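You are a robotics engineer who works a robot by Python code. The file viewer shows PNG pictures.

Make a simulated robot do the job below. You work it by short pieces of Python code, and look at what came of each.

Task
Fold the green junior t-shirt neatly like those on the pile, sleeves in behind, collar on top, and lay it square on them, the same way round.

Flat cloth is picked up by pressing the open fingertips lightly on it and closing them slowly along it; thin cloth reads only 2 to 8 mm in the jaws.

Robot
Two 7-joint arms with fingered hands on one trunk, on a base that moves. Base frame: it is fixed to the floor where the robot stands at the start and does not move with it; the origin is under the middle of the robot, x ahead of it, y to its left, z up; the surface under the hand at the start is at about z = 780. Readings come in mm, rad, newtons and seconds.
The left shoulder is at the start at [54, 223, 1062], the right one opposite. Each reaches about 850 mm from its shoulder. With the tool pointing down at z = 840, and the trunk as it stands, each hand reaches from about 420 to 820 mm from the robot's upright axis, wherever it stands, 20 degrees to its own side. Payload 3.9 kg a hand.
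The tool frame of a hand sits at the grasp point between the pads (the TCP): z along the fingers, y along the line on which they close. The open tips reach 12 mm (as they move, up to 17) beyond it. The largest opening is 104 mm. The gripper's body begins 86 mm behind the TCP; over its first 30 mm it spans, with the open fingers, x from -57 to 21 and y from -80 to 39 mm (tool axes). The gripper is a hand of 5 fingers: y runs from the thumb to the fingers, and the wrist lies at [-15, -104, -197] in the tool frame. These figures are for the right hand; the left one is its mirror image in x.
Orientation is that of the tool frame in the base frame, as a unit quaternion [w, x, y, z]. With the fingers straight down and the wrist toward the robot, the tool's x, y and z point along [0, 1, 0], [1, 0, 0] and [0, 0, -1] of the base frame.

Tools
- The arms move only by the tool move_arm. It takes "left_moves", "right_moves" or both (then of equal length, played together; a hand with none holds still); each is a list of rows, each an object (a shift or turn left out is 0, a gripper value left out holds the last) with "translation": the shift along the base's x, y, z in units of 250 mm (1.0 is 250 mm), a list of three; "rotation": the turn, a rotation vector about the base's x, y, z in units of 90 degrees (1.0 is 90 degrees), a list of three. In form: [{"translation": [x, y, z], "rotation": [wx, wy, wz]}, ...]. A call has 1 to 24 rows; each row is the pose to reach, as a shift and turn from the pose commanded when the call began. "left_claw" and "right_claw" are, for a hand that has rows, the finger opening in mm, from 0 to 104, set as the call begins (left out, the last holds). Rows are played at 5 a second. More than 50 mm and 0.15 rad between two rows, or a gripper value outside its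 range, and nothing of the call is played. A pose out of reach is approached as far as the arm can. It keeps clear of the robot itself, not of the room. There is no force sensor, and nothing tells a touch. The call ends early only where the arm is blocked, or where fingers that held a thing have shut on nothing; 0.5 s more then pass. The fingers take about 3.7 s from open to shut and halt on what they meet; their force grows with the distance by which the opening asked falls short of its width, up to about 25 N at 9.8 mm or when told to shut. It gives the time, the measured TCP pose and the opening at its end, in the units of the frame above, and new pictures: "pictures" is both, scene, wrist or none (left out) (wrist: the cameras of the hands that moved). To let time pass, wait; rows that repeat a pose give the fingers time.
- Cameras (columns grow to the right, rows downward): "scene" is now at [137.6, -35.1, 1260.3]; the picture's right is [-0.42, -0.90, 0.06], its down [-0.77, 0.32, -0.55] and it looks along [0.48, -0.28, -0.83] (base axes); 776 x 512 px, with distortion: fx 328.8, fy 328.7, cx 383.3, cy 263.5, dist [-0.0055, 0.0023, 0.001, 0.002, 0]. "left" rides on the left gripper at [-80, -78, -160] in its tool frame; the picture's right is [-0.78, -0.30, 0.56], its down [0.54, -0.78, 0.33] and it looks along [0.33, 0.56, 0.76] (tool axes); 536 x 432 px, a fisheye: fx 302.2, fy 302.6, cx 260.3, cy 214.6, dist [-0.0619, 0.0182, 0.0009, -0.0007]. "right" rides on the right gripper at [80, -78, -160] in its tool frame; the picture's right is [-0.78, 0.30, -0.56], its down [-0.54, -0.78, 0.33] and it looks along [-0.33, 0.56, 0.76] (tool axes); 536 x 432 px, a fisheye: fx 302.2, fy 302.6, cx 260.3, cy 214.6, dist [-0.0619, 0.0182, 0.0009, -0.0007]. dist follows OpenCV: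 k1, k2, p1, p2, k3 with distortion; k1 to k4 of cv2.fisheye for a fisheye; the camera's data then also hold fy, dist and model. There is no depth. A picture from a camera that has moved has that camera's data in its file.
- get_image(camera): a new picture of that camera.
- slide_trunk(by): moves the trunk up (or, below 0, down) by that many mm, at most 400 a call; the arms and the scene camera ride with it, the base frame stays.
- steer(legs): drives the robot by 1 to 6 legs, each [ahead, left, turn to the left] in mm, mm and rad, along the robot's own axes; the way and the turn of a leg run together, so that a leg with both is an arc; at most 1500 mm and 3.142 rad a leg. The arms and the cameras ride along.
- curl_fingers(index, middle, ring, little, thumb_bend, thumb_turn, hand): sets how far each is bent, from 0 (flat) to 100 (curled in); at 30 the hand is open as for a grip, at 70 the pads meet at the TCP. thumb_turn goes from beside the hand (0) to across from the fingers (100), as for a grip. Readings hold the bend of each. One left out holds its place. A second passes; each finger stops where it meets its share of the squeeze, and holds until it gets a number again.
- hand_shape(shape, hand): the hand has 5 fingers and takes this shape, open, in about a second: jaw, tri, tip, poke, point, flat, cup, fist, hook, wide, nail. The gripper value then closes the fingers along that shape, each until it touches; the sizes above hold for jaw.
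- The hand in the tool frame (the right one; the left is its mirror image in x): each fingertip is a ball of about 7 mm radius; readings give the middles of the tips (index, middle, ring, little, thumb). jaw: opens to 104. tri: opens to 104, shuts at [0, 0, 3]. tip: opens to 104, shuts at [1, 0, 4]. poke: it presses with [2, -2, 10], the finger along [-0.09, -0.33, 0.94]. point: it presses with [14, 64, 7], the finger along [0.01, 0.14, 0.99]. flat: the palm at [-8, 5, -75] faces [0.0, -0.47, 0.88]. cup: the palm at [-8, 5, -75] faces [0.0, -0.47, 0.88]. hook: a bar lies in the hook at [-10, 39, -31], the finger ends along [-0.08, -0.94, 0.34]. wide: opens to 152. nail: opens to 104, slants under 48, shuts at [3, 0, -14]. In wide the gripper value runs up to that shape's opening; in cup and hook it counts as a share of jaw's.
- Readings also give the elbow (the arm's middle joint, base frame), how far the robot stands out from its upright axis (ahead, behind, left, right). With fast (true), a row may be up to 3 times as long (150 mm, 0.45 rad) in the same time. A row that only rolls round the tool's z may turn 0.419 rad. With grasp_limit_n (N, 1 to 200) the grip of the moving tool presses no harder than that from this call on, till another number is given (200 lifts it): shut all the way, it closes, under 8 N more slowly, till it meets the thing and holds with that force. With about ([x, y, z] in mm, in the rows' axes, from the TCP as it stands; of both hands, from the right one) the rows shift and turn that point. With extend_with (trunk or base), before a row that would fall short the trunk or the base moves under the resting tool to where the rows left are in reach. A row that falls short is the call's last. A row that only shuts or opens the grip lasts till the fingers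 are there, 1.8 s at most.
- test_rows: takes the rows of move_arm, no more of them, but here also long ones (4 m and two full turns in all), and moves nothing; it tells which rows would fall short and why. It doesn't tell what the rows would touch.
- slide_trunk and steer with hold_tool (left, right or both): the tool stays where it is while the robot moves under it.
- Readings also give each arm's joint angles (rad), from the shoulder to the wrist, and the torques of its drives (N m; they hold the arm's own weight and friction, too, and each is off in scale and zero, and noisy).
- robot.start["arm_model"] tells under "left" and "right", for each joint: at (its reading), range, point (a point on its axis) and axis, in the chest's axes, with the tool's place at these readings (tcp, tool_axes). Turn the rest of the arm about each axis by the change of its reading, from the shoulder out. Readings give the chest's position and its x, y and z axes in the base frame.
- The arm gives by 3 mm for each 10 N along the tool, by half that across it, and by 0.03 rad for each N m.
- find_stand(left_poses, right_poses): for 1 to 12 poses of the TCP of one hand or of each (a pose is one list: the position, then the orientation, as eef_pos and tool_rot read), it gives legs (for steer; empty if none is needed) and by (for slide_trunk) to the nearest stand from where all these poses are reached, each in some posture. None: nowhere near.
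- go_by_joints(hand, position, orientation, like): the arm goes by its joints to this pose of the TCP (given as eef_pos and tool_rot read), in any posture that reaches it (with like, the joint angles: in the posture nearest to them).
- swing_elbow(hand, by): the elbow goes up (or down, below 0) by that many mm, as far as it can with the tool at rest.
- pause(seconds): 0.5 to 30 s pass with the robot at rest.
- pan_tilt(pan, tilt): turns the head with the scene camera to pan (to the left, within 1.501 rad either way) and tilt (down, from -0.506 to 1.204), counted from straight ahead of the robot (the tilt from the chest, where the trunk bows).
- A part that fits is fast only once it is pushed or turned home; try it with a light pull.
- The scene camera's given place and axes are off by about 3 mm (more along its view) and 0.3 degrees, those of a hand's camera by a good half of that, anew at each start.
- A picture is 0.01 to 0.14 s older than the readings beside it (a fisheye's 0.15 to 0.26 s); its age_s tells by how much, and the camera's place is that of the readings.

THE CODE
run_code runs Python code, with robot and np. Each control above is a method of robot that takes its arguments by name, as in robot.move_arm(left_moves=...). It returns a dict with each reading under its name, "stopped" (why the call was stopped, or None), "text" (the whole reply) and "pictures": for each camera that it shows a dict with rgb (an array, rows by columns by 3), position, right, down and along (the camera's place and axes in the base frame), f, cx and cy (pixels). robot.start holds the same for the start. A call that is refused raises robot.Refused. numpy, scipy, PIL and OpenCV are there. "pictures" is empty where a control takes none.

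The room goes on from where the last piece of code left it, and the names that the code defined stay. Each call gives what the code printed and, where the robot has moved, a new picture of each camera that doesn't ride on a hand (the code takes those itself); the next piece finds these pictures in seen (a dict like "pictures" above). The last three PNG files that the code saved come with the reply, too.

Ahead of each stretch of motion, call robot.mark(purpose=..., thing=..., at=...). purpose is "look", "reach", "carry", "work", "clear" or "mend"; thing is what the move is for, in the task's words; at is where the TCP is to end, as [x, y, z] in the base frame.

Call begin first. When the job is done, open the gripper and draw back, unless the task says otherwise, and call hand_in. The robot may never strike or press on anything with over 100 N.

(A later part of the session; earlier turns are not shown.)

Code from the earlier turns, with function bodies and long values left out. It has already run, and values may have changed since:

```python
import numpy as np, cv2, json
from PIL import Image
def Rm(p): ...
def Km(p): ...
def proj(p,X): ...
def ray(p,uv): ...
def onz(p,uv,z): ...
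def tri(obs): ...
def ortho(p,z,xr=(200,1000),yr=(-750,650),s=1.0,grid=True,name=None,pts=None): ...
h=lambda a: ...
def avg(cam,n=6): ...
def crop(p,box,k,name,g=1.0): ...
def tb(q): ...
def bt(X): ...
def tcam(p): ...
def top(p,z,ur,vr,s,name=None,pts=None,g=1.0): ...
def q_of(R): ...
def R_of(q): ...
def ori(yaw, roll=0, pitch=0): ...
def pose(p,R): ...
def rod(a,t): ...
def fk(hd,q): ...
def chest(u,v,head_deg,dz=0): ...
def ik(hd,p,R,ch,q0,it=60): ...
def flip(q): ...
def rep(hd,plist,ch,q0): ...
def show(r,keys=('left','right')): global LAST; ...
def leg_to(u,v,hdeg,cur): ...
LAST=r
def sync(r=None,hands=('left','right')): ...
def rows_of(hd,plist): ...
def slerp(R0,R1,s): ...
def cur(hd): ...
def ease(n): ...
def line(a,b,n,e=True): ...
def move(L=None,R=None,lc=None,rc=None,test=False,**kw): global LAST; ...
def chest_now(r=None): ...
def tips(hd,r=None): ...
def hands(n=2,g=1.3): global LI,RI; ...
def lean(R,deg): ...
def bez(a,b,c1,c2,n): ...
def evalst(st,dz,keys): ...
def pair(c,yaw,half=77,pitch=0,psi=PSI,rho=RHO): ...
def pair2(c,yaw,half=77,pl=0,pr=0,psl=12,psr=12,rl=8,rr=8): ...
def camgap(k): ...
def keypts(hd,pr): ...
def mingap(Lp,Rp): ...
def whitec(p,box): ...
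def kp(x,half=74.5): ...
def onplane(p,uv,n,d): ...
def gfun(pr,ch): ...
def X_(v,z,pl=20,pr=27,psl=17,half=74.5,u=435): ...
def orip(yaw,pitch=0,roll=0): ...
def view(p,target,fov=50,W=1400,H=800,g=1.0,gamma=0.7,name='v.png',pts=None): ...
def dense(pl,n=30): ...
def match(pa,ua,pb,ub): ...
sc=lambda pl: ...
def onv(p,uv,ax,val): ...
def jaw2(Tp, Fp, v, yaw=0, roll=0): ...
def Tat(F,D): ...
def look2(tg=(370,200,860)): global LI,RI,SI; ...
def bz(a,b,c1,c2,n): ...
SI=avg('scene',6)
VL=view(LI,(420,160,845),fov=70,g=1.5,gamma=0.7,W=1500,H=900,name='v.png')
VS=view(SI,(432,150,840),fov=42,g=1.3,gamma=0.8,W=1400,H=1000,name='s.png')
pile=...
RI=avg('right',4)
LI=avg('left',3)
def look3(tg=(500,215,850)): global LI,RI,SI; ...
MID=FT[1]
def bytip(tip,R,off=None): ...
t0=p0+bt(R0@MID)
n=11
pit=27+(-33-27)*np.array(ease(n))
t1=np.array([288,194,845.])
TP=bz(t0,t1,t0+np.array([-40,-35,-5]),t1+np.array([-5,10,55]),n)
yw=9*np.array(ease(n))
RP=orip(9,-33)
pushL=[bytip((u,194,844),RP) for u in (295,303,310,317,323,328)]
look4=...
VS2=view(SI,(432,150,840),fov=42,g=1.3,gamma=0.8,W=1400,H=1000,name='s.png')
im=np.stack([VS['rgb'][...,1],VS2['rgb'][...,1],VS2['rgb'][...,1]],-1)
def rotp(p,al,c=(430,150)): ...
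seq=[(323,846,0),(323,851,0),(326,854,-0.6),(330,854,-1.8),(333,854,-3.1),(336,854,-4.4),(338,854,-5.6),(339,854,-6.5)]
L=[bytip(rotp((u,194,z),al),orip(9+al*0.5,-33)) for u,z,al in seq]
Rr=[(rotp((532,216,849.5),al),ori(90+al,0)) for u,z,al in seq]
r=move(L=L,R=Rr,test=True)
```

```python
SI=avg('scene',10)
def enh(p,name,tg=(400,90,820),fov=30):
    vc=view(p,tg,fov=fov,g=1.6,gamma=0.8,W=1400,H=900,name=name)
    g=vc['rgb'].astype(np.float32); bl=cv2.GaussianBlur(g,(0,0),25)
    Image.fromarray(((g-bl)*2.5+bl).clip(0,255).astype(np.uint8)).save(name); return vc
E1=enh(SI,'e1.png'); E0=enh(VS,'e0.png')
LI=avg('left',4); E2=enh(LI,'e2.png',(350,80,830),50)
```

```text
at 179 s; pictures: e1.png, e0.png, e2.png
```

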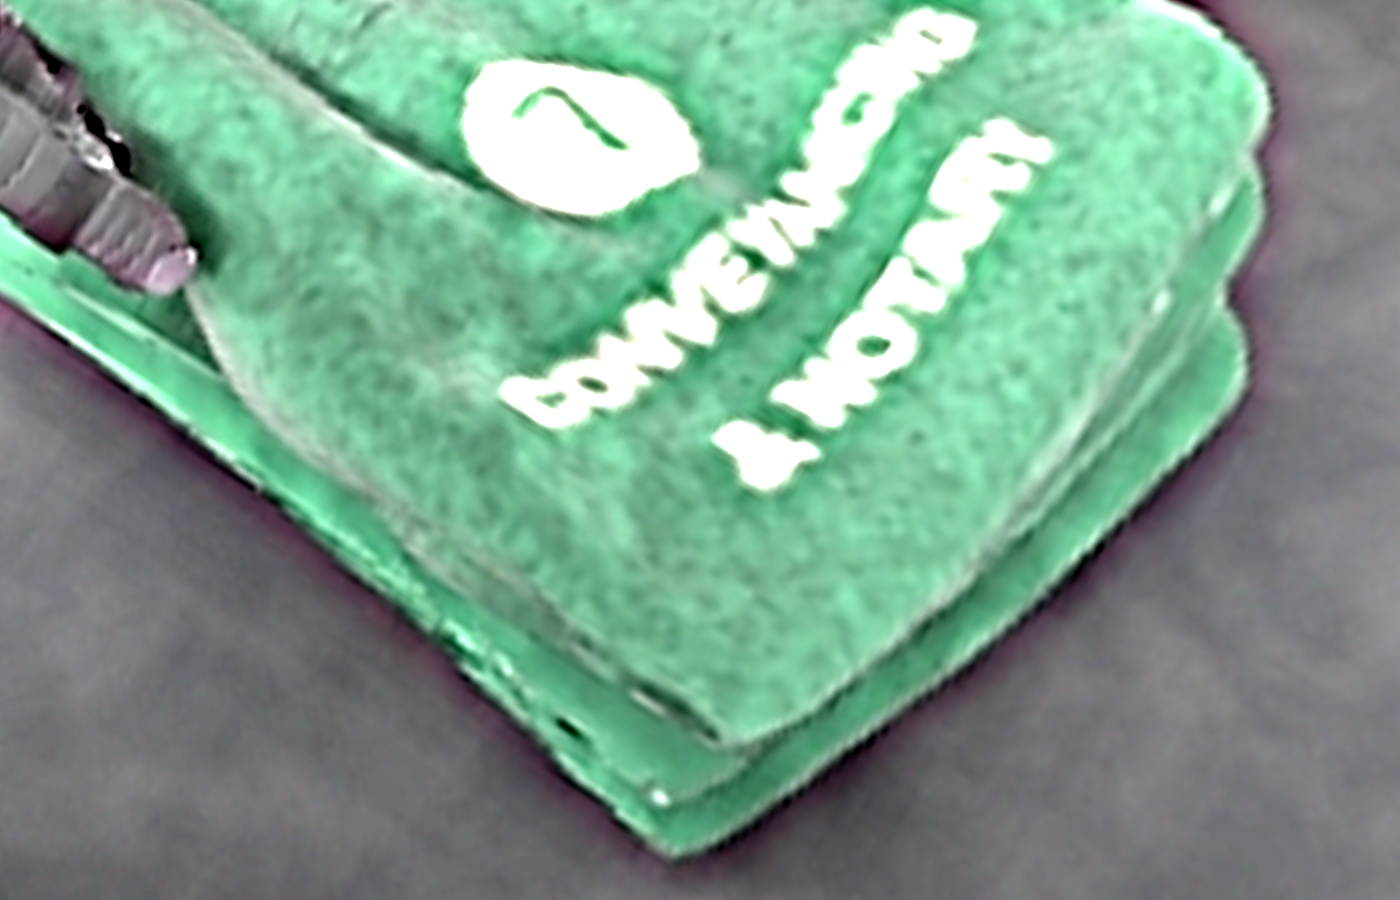

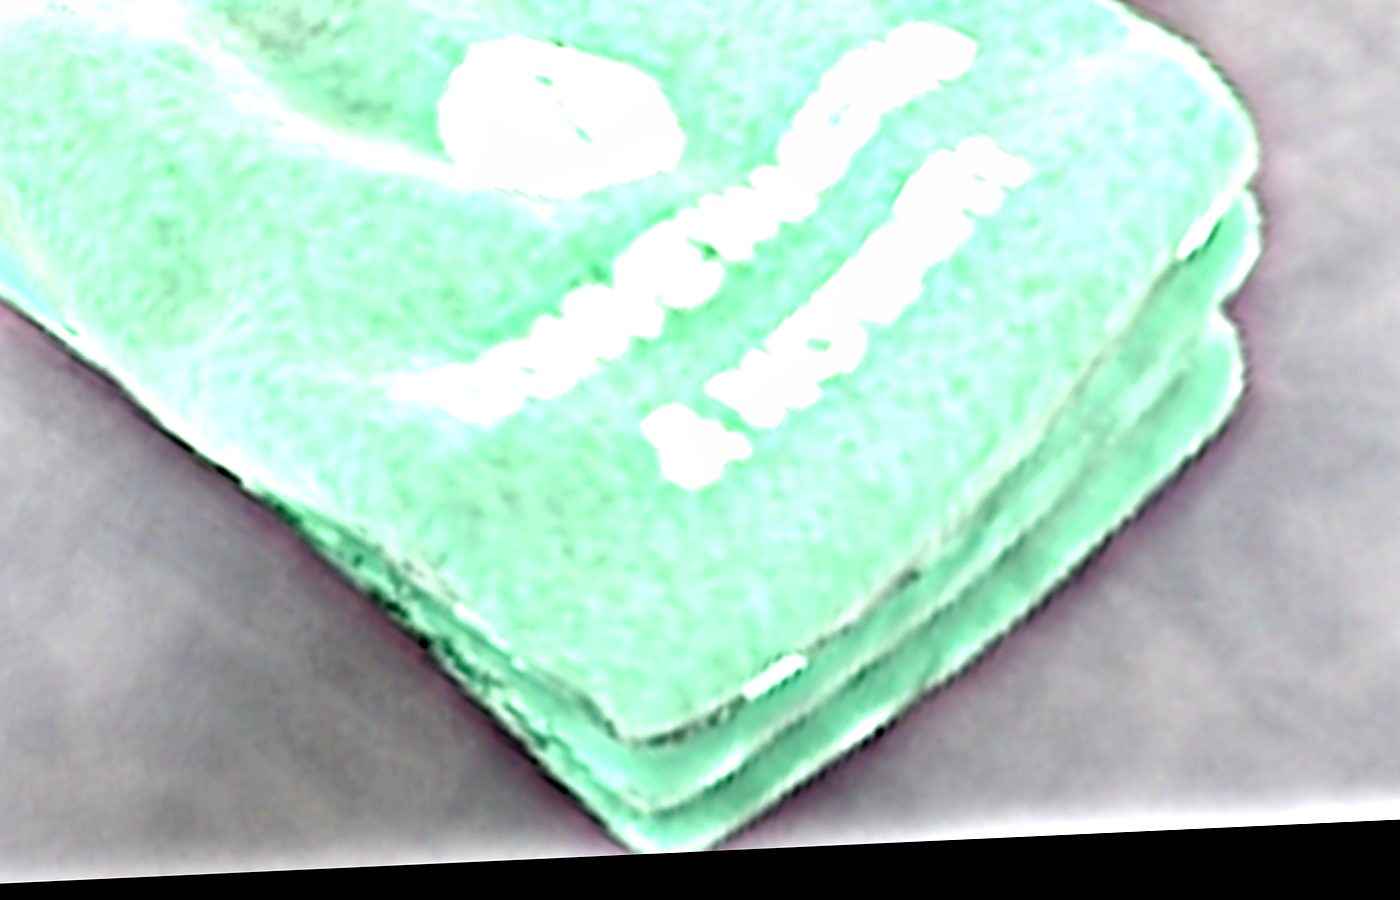

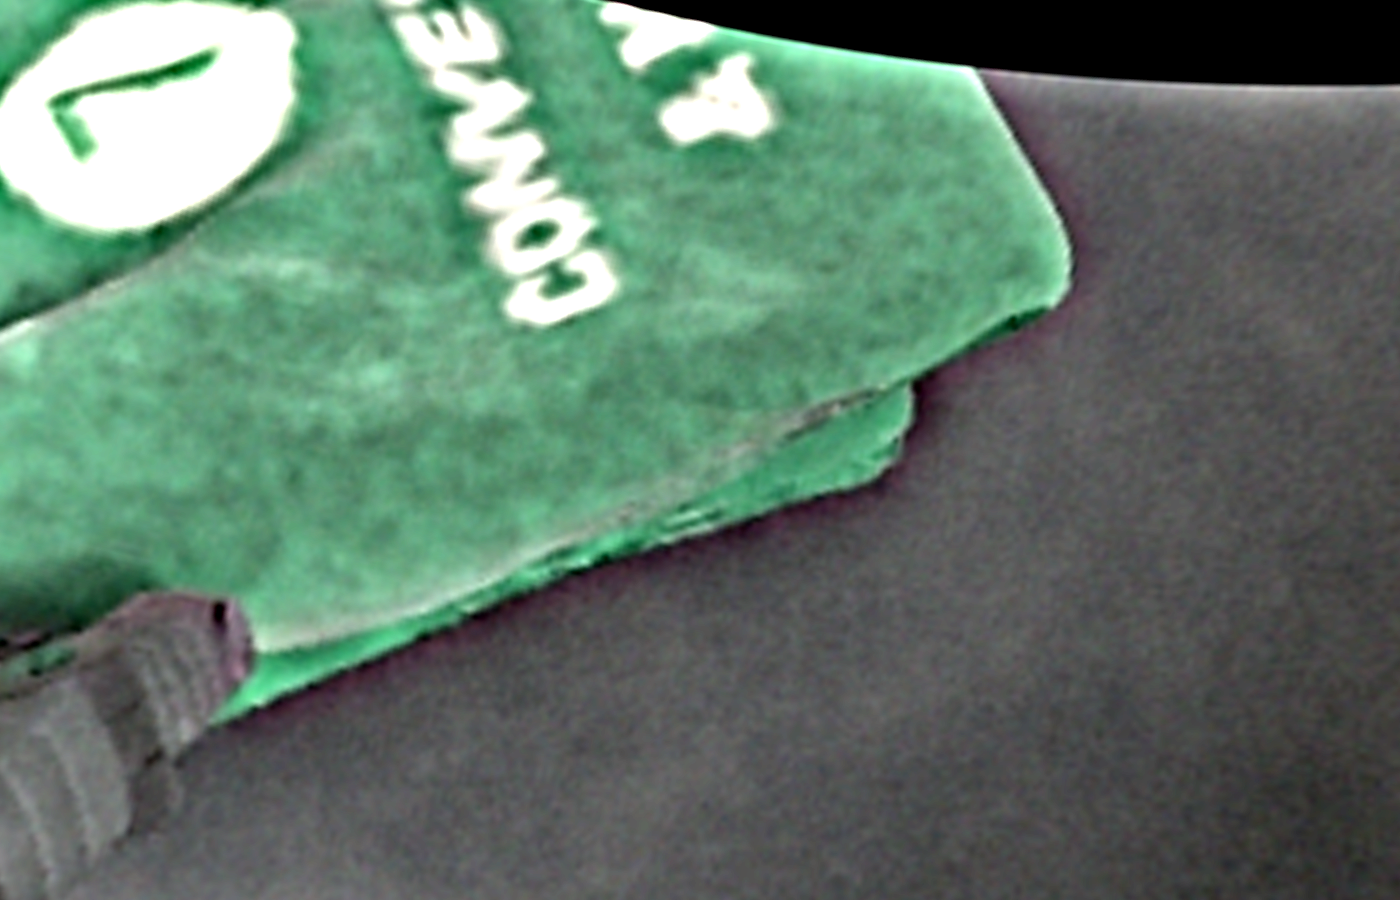

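```python
RP2=cur('left')[1]
L=[bytip(q,RP2) for q in [(348,204,851),(353,203,849.5),(358,202,849),(362,201,849),(365,200,849)]]
robot.mark(purpose="mend",thing="green junior t-shirt: tuck the near fold under",at=tb(L[-1][0]).tolist())
move(L=L)
print(tips('left').round(0),LAST['left_bend'])
look4()
```

```text
t 180.4 stopped None
  left [267.7 180.  890.7] err [0.3 0.6 0.5] [ 0.002 -0.008  0.005] w 0.0 tq [13.13, 0.1, 5.52, 0.56, -0.1, 0.25, -0.12]
[[358. 177. 858.]
 [365. 201. 850.]
 [359. 223. 858.]
 [345. 243. 881.]
 [344. 147. 900.]] [1.0, 0.0, 0.0, 0.0, 32.0, 0.0]
at 181 s; pictures: scene, r.png, v.png, b.png
```

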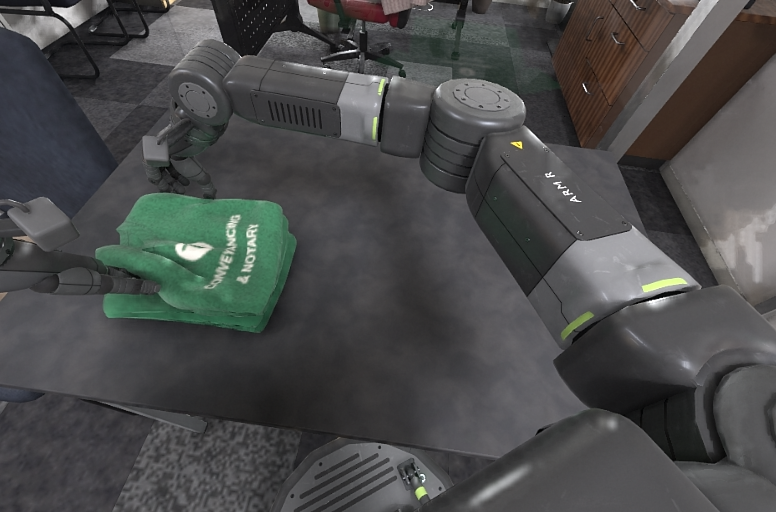

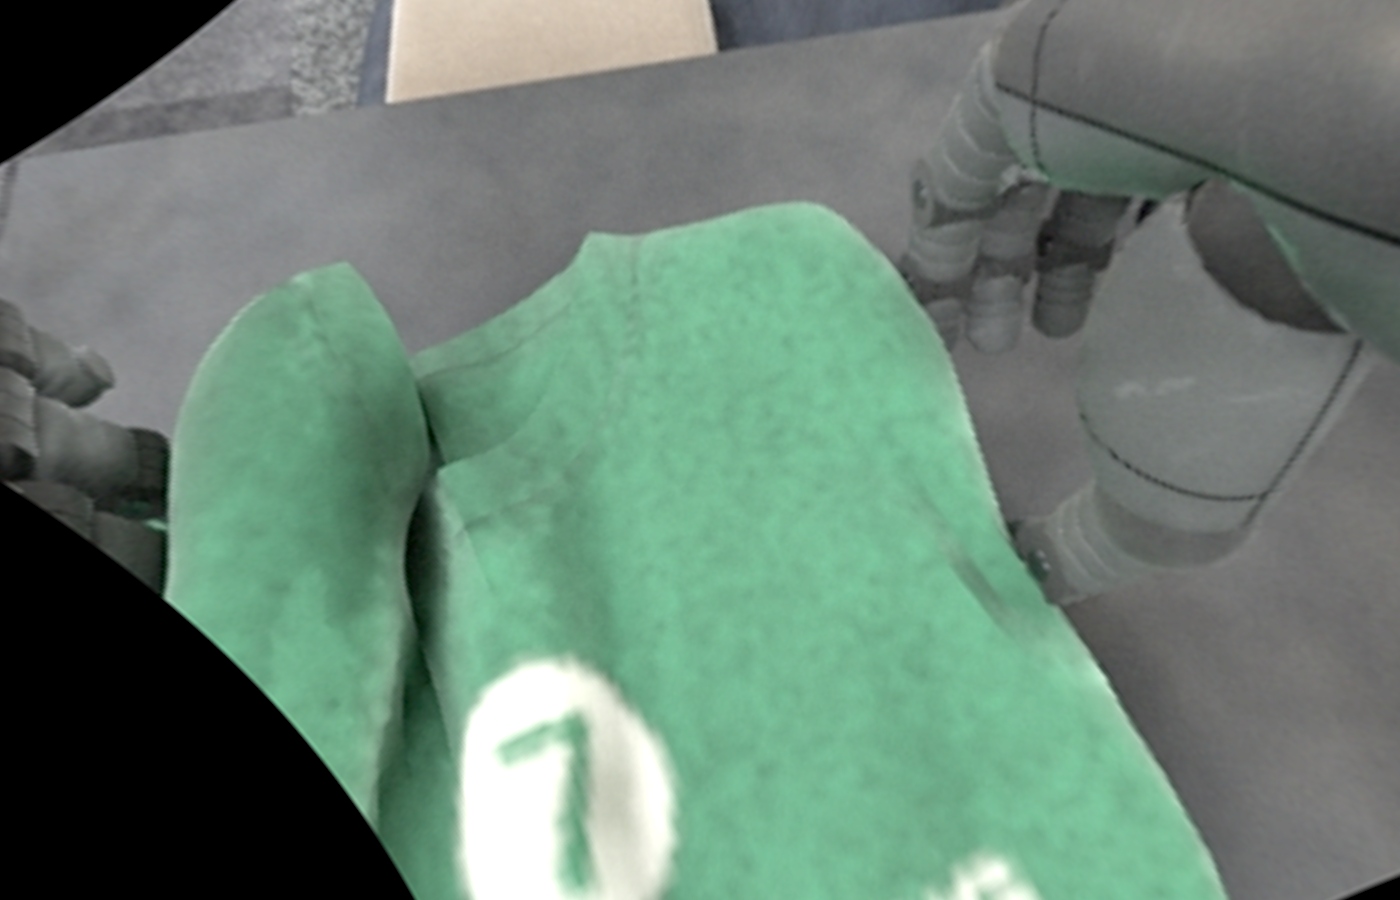

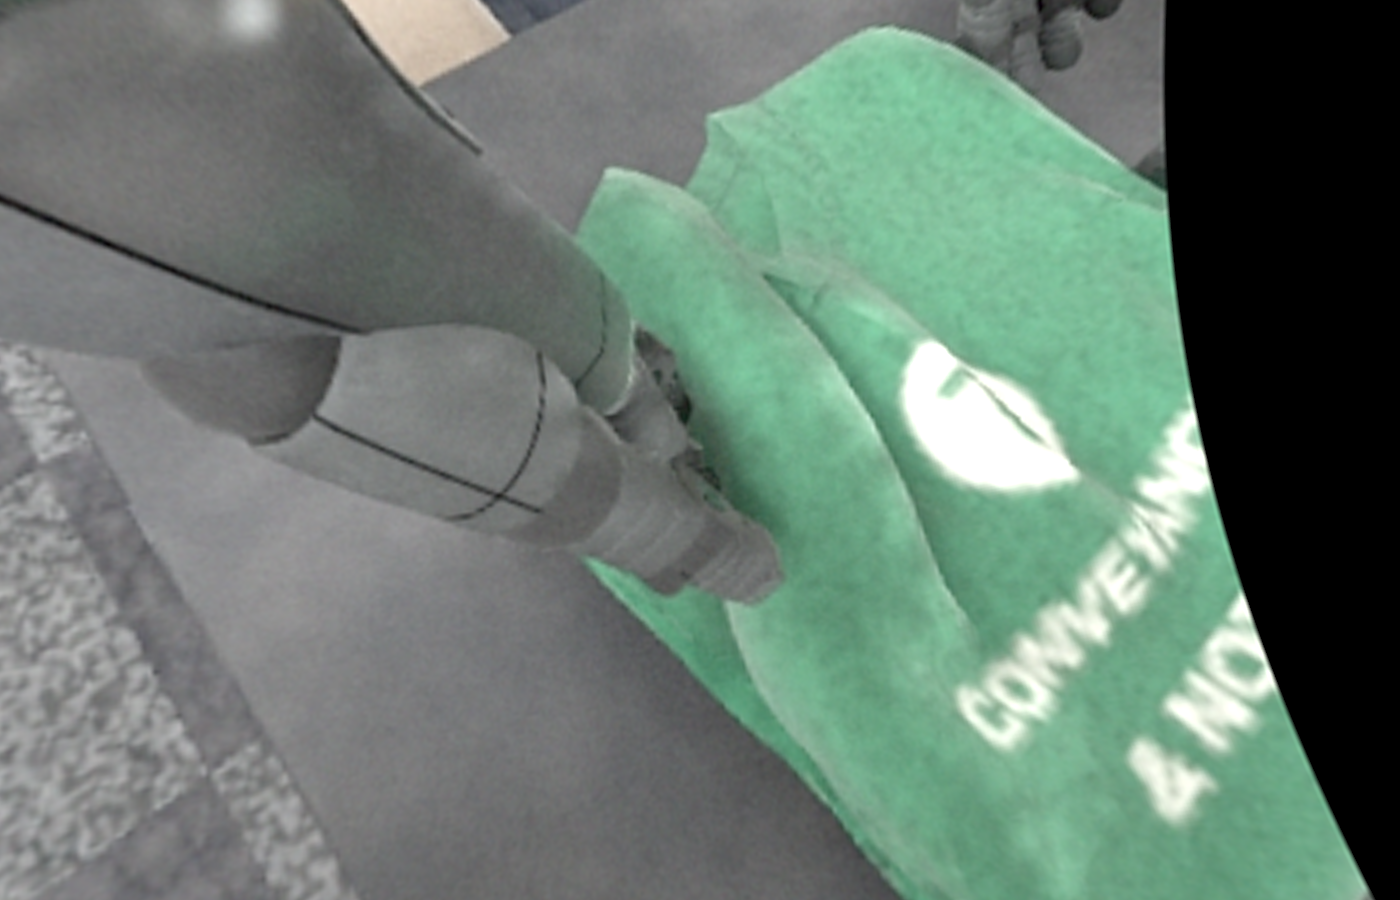

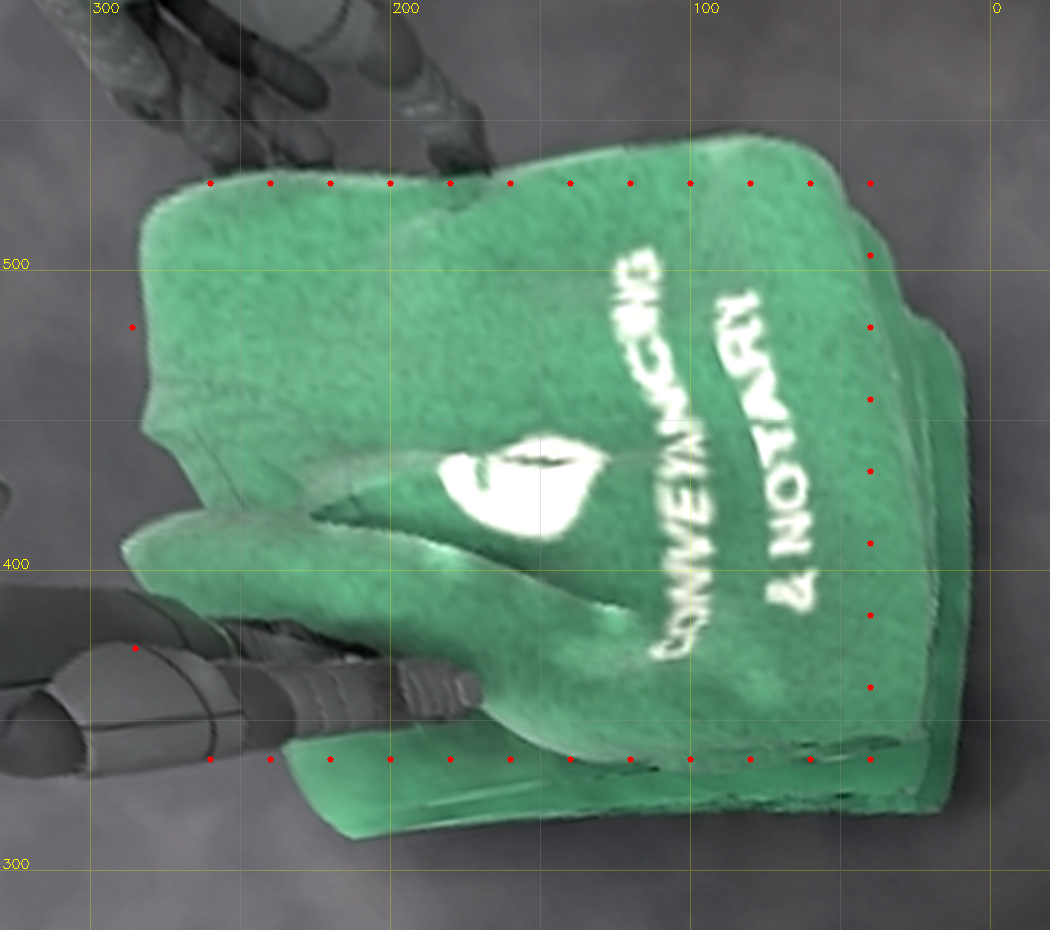

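```python
from scipy.interpolate import CubicSpline
def spl(P,n):
    P=np.array(P,float); d=np.r_[0,np.cumsum(np.linalg.norm(np.diff(P[:,:3],axis=0),axis=1))]
    cs=CubicSpline(d,P,bc_type='natural'); return cs(np.array(ease(n))*d[-1])
n=17
WL=spl([(365,200,849,4.5+1.25,-33),(348,201,853,5,-33),(333,204,870,4,-31),(332,210,900,3,-22),(355,217,928,1.5,-4),(392,222,938,0,15),(425,224,935,0,27)],n)
L=[bytip(w[:3],orip(w[3],w[4])) for w in WL]
pr,Rr0=cur('right')
WR=spl([(*pr,83.5,0),(556,198,854,83.5,0),(570,160,882,83,0),(565,70,908,83,1),(505,-20,908,82,2),(420,-48,888,82,3),(368,-46,860,82,4),(353,-40,838,82,4)],n)
Rr=[(w[:3],orip(w[3],w[4])) for w in WR]
for a_,b_ in zip(WL,WR): print(a_.round(0),b_.round(0))
print(np.abs(orip(83.5,0)-Rr0).max())
RF=orip(82,4)
pushR=[(np.array(q,float),RF) for q in [(353,-33,837),(353,-26,837),(352,-20,837),(350,-14,837),(348,-9,837)]]
r=move(L=L+[L[-1]]*5,R=Rr+pushR,test=True)
print(bt(np.array(LAST['right_fingertips'])@RF.T+tb(pushR[-1][0])).round(0))
```

```text
[359. 200. 850.   5. -33.] [553. 200. 853.  84.   0.]
[352. 201. 852.   5. -33.] [564. 189. 861.  83.  -0.]
[344. 201. 856.   5. -33.] [569. 171. 875.  83.  -0.]
[337. 203. 863.   4. -32.] [571. 147. 889.  83.   0.]
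[332. 205. 874.   4. -30.] [571. 120. 899.  83.   0.]
[330. 207. 886.   3. -27.] [569.  90. 906.  83.   1.]
[332. 210. 899.   3. -23.] [562.  59. 909.  83.   1.]
[337. 212. 911.   3. -17.] [547.  27. 911.  83.   1.]
[346. 215. 921.   2. -10.] [527.  -1. 910.  82.   2.]
[357. 217. 929.   1.  -3.] [501. -23. 907.  82.   2.]
[369. 219. 934.   1.   4.] [473. -37. 902.  82.   2.]
[381. 221. 937.   0.  10.] [444. -45. 895.  82.   3.]
[392. 222. 938.  -0.  15.] [416. -48. 887.  82.   3.]
[403. 223. 938.  -0.  19.] [391. -49. 877.  82.   4.]
[412. 223. 937.  -0.  22.] [373. -47. 864.  82.   4.]
[419. 224. 936.  -0.  25.] [361. -44. 851.  82.   4.]
[425. 224. 935.  -0.  27.] [353. -40. 838.  82.   4.]
0.0
right hand would fall short: row 17 (row 17: joint 4 at its end (1 is at the shoulder); short by 16.0 mm and 0.0 rad; another posture of the arm reaches the last pose; with extend_with the robot looks for a place from which the rows are in reach)
left fingertips at the last pose, as now bent (base frame): [[357.0, 290.0, 931.0], [364.0, 315.0, 936.0], [350.0, 334.0, 936.0], [320.0, 350.0, 937.0], [320.0, 251.0, 937.0]]
right fingertips at the last pose, as now bent (base frame): [[332.0, 99.0, 835.0], [349.0, 101.0, 835.0], [366.0, 103.0, 838.0], [381.0, 105.0, 851.0], [343.0, 39.0, 832.0]]
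[[346.  22. 835.]
 [364.  19. 835.]
 [380.  18. 838.]
 [395.  16. 851.]
 [344. -39. 832.]]
at 181 s; pictures: scene
```

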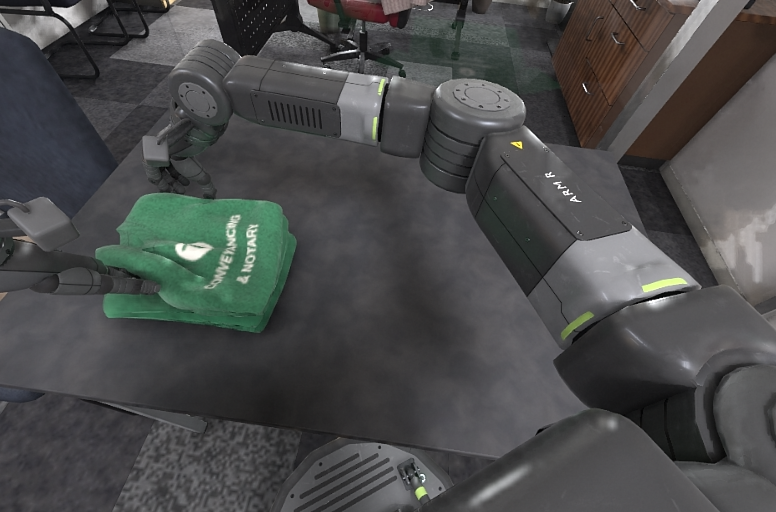

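```python
for ro in (15,-15):
    print(ro,bt(orip(85,0,ro)@np.array([-15,-104,-197.])).round(0))
sg=1 if bt(orip(85,0,15)@np.array([-15,-104,-197.]))[0]>bt(orip(85,0,-15)@np.array([-15,-104,-197.]))[0] else -1
RO=16*sg
WR=spl([(*pr,83.5,0,0),(556,198,854,83.5,0,0),(570,160,882,83,0,0),(565,70,908,83,0,.1*RO),(505,-18,908,84,0,.4*RO),(425,-44,888,84,0,.8*RO),(373,-42,860,84,0,RO),(357,-37,839,84,0,RO)],n)
Rr=[(w[:3],orip(w[3],w[4],w[5])) for w in WR]
RF=orip(84,0,RO)
pushR=[(np.array(q,float),RF) for q in [(356,-31,838),(356,-25,838),(355,-19,838),(353,-13,838),(351,-8,838)]]
r=move(L=L+[L[-1]]*5,R=Rr+pushR,test=True)
print(bt(np.array(LAST['right_fingertips'])@RF.T+tb(pushR[-1][0])).round(0))
```

```text
15 [ -45. -100.  194.]
-15 [  56. -109.  186.]
every row is in reach
left fingertips at the last pose, as now bent (base frame): [[357.0, 290.0, 931.0], [364.0, 315.0, 936.0], [350.0, 334.0, 936.0], [320.0, 350.0, 937.0], [320.0, 251.0, 937.0]]
right fingertips at the last pose, as now bent (base frame): [[333.0, 100.0, 836.0], [349.0, 102.0, 831.0], [366.0, 105.0, 829.0], [384.0, 109.0, 838.0], [346.0, 41.0, 835.0]]
[[347.  23. 836.]
 [364.  20. 831.]
 [381.  20. 830.]
 [399.  19. 838.]
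 [347. -39. 835.]]
at 181 s; pictures: scene
```

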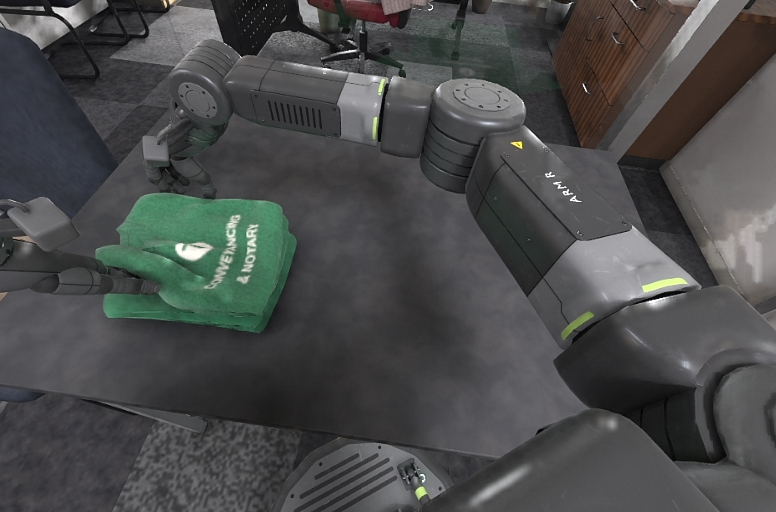

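```python
robot.mark(purpose="mend",thing="green junior t-shirt: nudge it square at the fold end",at=tb(Rr[-1][0]).tolist())
move(L=L,R=Rr)
print(tips('left').round(0),tips('right').round(0))
def look5():
    global LI,RI,SI
    RI=avg('right',3); view(RI,(370,70,845),fov=80,g=1.5,name='r.png',H=900)
    LI=avg('left',3); view(LI,(380,150,850),fov=80,g=1.5,name='v.png',H=800)
    SI=avg('scene',3); top(SI,850,(280,590),(-20,330),3,'b.png',pts=np.array(pile)+[3,0,0],g=1.3)
look5()
```

```text
t 185.0 stopped None
  left [340.8 213.5 869.5] err [ 1.   0.2 -0.2] [0.002 0.001 0.001] w 0.0 tq [9.25, 5.22, 5.94, 1.64, -0.48, 0.81, -0.12]
  right [356.8 -37.3 839.4] err [-0.2 -0.3  0.4] [-0.004 -0.003 -0.001] w 45.1 tq [12.3, 1.48, 7.24, 1.16, -0.18, 0.74, 0.13]
[[414. 201. 931.]
 [426. 224. 936.]
 [417. 246. 935.]
 [392. 268. 937.]
 [370. 173. 936.]] [[353.  -6. 837.]
 [370.  -9. 832.]
 [387.  -9. 831.]
 [405. -10. 839.]
 [353. -68. 837.]]
at 185 s; pictures: scene, r.png, v.png, b.png
```

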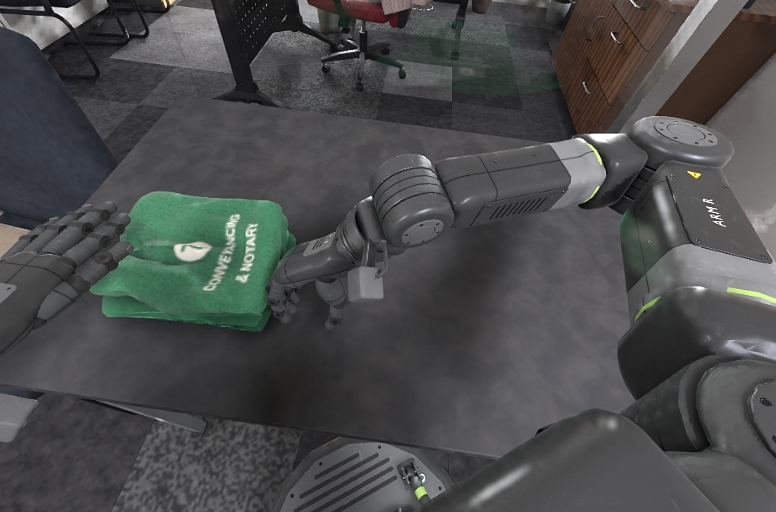

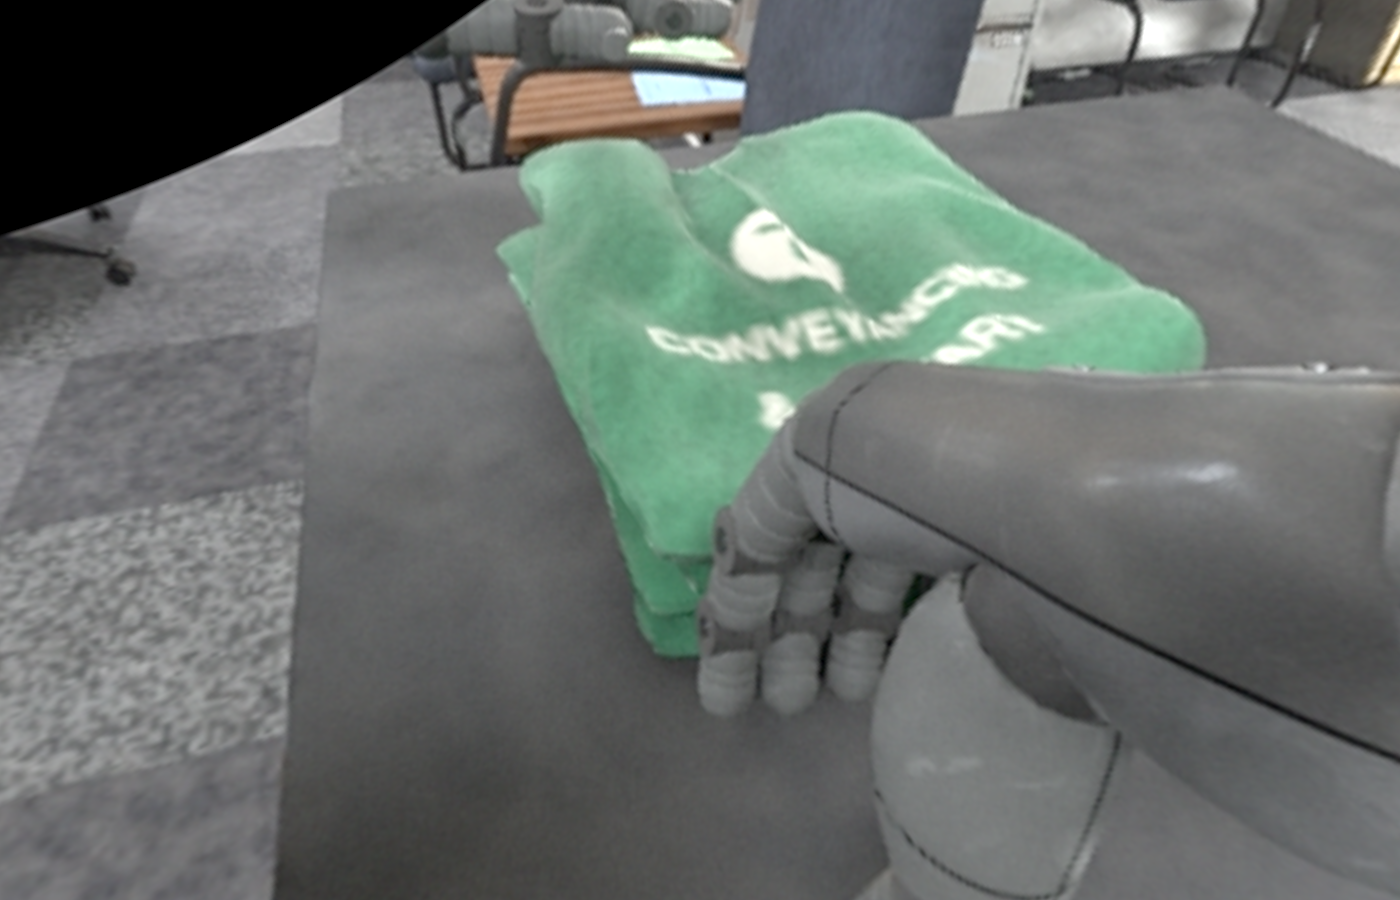

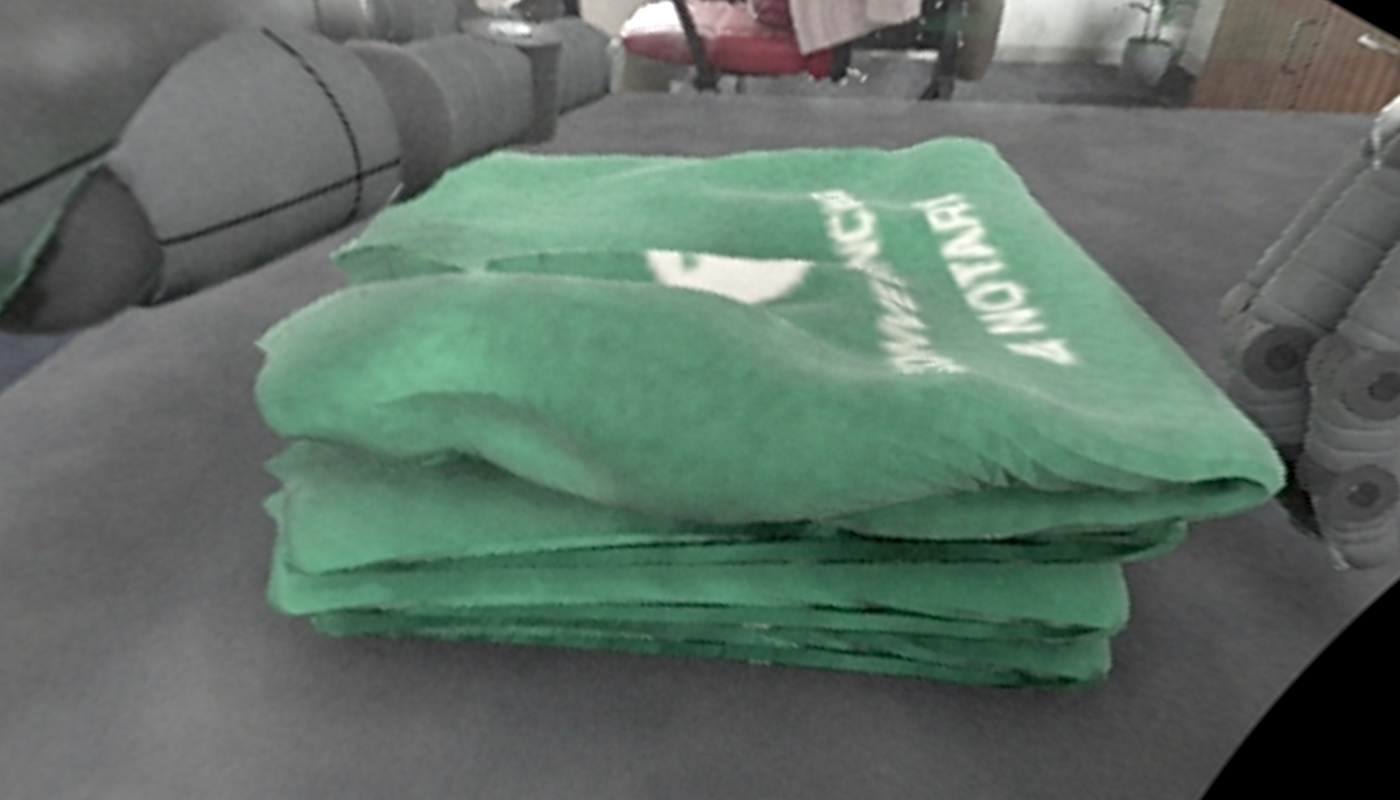

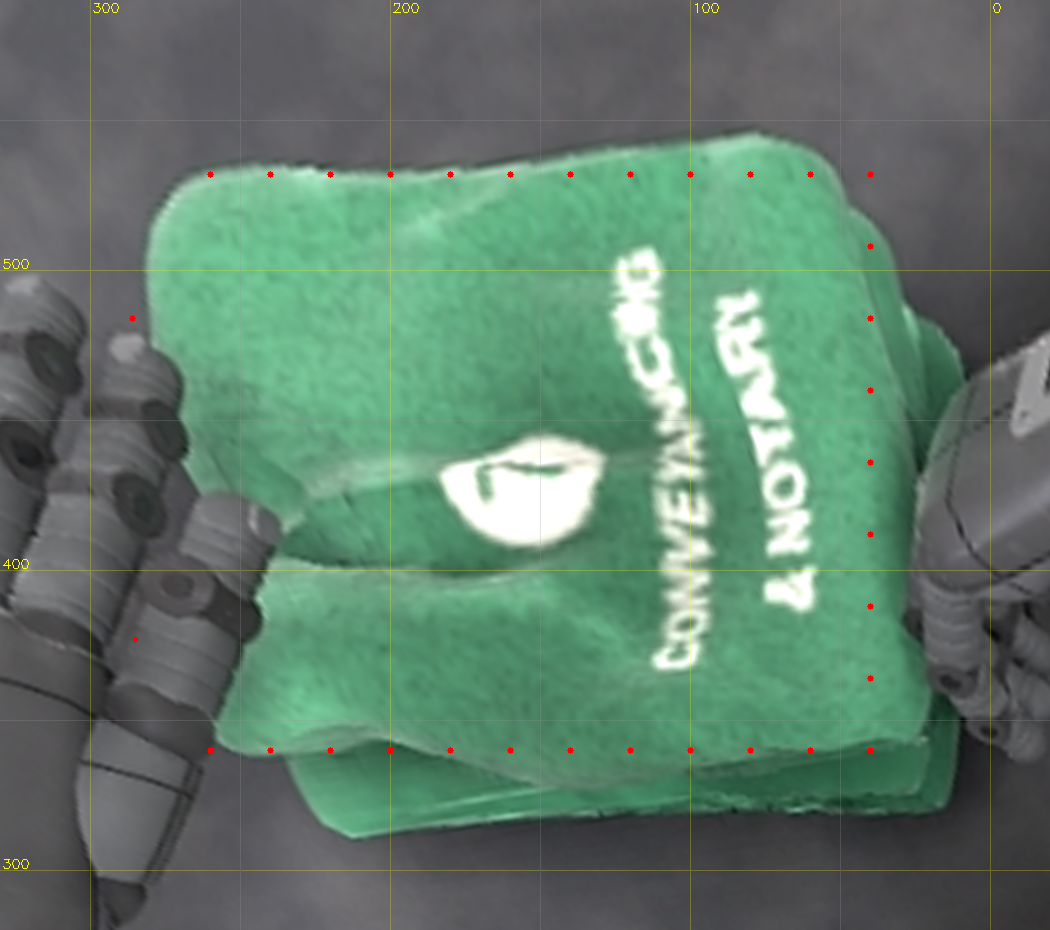

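```python
LI=avg('left',8);RI=avg('right',8);SI=avg('scene',8)
A1=view(LI,(345,60,825),fov=40,g=1.8,gamma=0.7,W=1300,H=900,name='v.png')
A2=view(RI,(345,60,825),fov=30,g=1.8,gamma=0.7,W=1000,H=900,name='r.png')
A3=view(SI,(370,70,820),fov=26,g=1.3,gamma=0.8,W=1300,H=900,name='s.png')
```

```text
at 185 s; pictures: v.png, r.png, s.png
```

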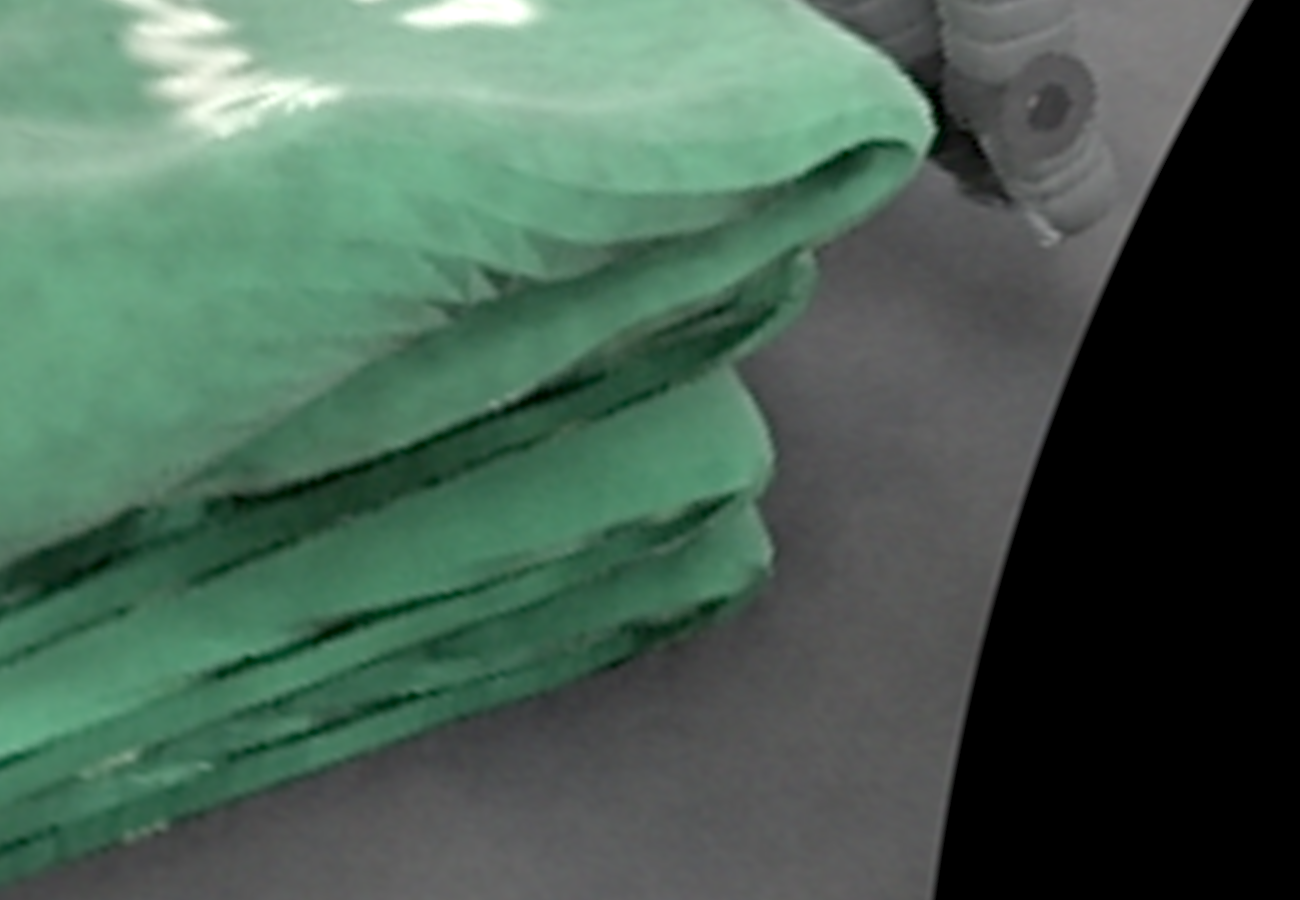

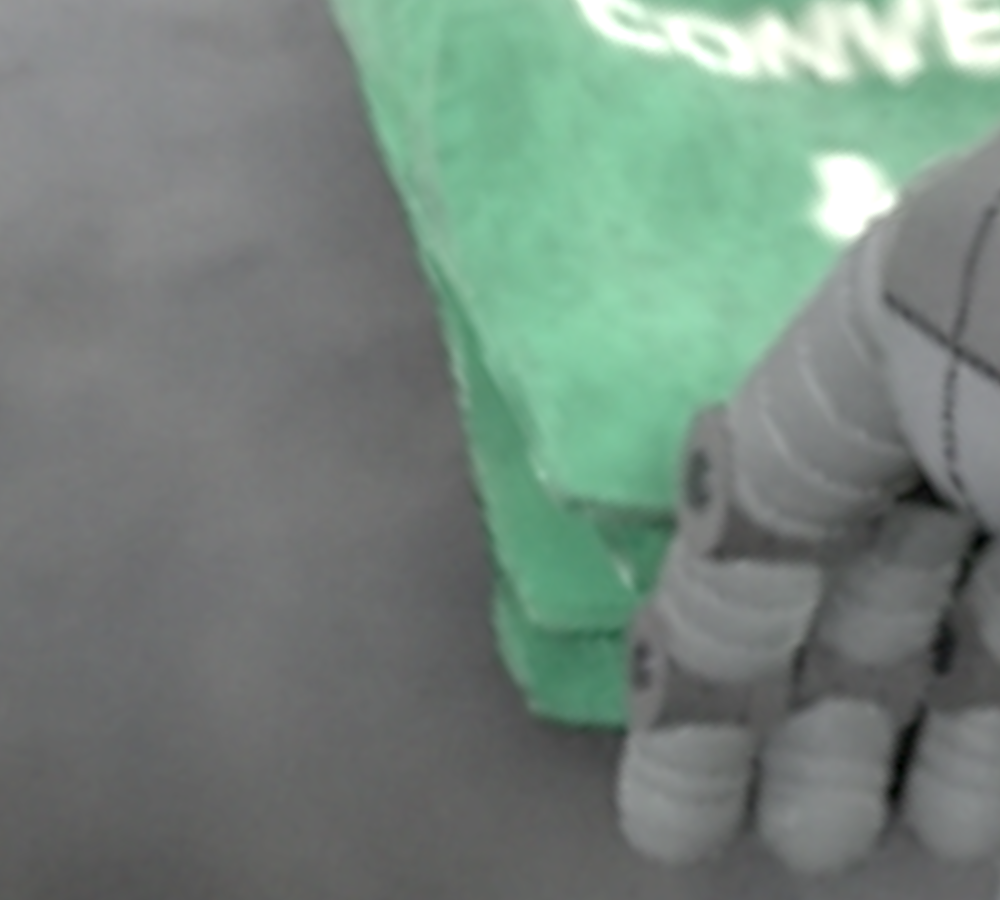

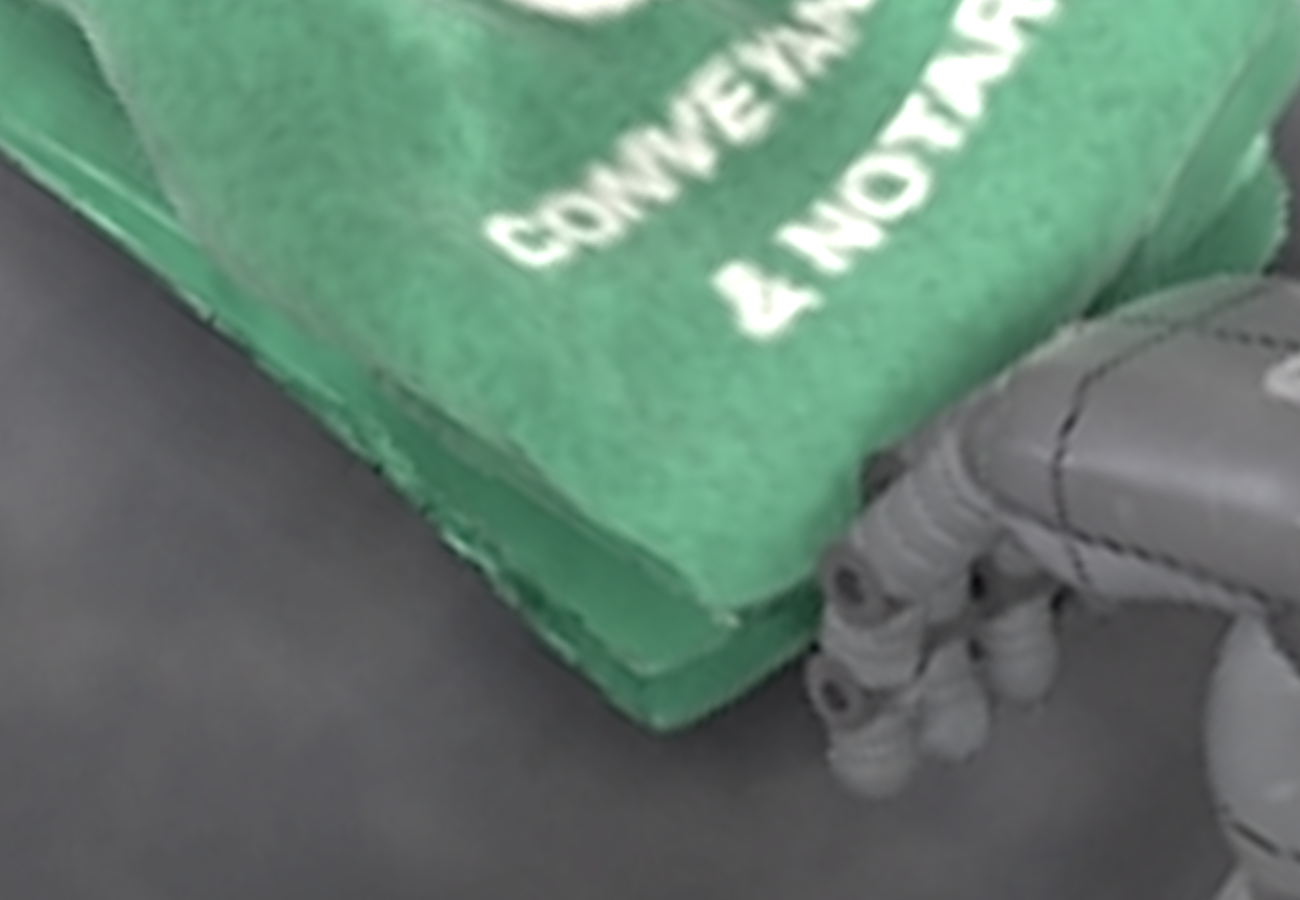

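```python
F={'mine':[(A1,(932,135)),(A2,(560,497))],
'top':[(A1,(812,280)),(A2,(632,590))],
'second':[(A1,(770,470)),(A2,(535,622))],
'bottom':[(A1,(770,565)),(A2,(530,705))],
'DIP':[(A1,(1047,105)),(A2,(642,662))]}
for k,o in F.items():
    X,e=tri(o); print(k,bt(X).round(1),e)
# earlier picture (163 s) of the same corners
for k,uv,z in [('top',(1256,582),825),('second',(1251,662),807),('bottom',(1238,718),789)]:
    print('before',k,bt(onz(VL,uv,z)[0]).round(1))
for k,uv,z in [('top',(812,280),825),('second',(770,470),807),('bottom',(770,565),789)]:
    print('now',k,bt(onz(A1,uv,z)[0]).round(1))
B1=view(LI,(350,240,830),fov=45,g=1.8,gamma=0.7,W=1300,H=900,name='v.png')
B2=view(RI,(350,240,835),fov=22,g=1.8,gamma=0.7,W=1000,H=800,name='r.png')
B3=view(SI,(350,230,820),fov=20,g=1.3,gamma=0.8,W=1100,H=800,name='s.png')
```

```text
mine [345.7  21.9 859.2] [0.4, 0.4]
top [357.3  29.  831.6] [1.1, 1.1]
second [347.   40.6 811.2] [0.5, 0.5]
bottom [346.5  39.8 792.7] [0.7, 0.7]
DIP [350.5   1.2 855.1] [0.2, 0.2]
before top [357.5  36.3 825. ]
before second [347.5  40.3 807. ]
before bottom [346.5  40.6 789. ]
now top [366.   24.4 825. ]
now second [351.4  38.3 807. ]
now bottom [350.2  38.1 789. ]
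at 185 s; pictures: v.png, r.png, s.png
```

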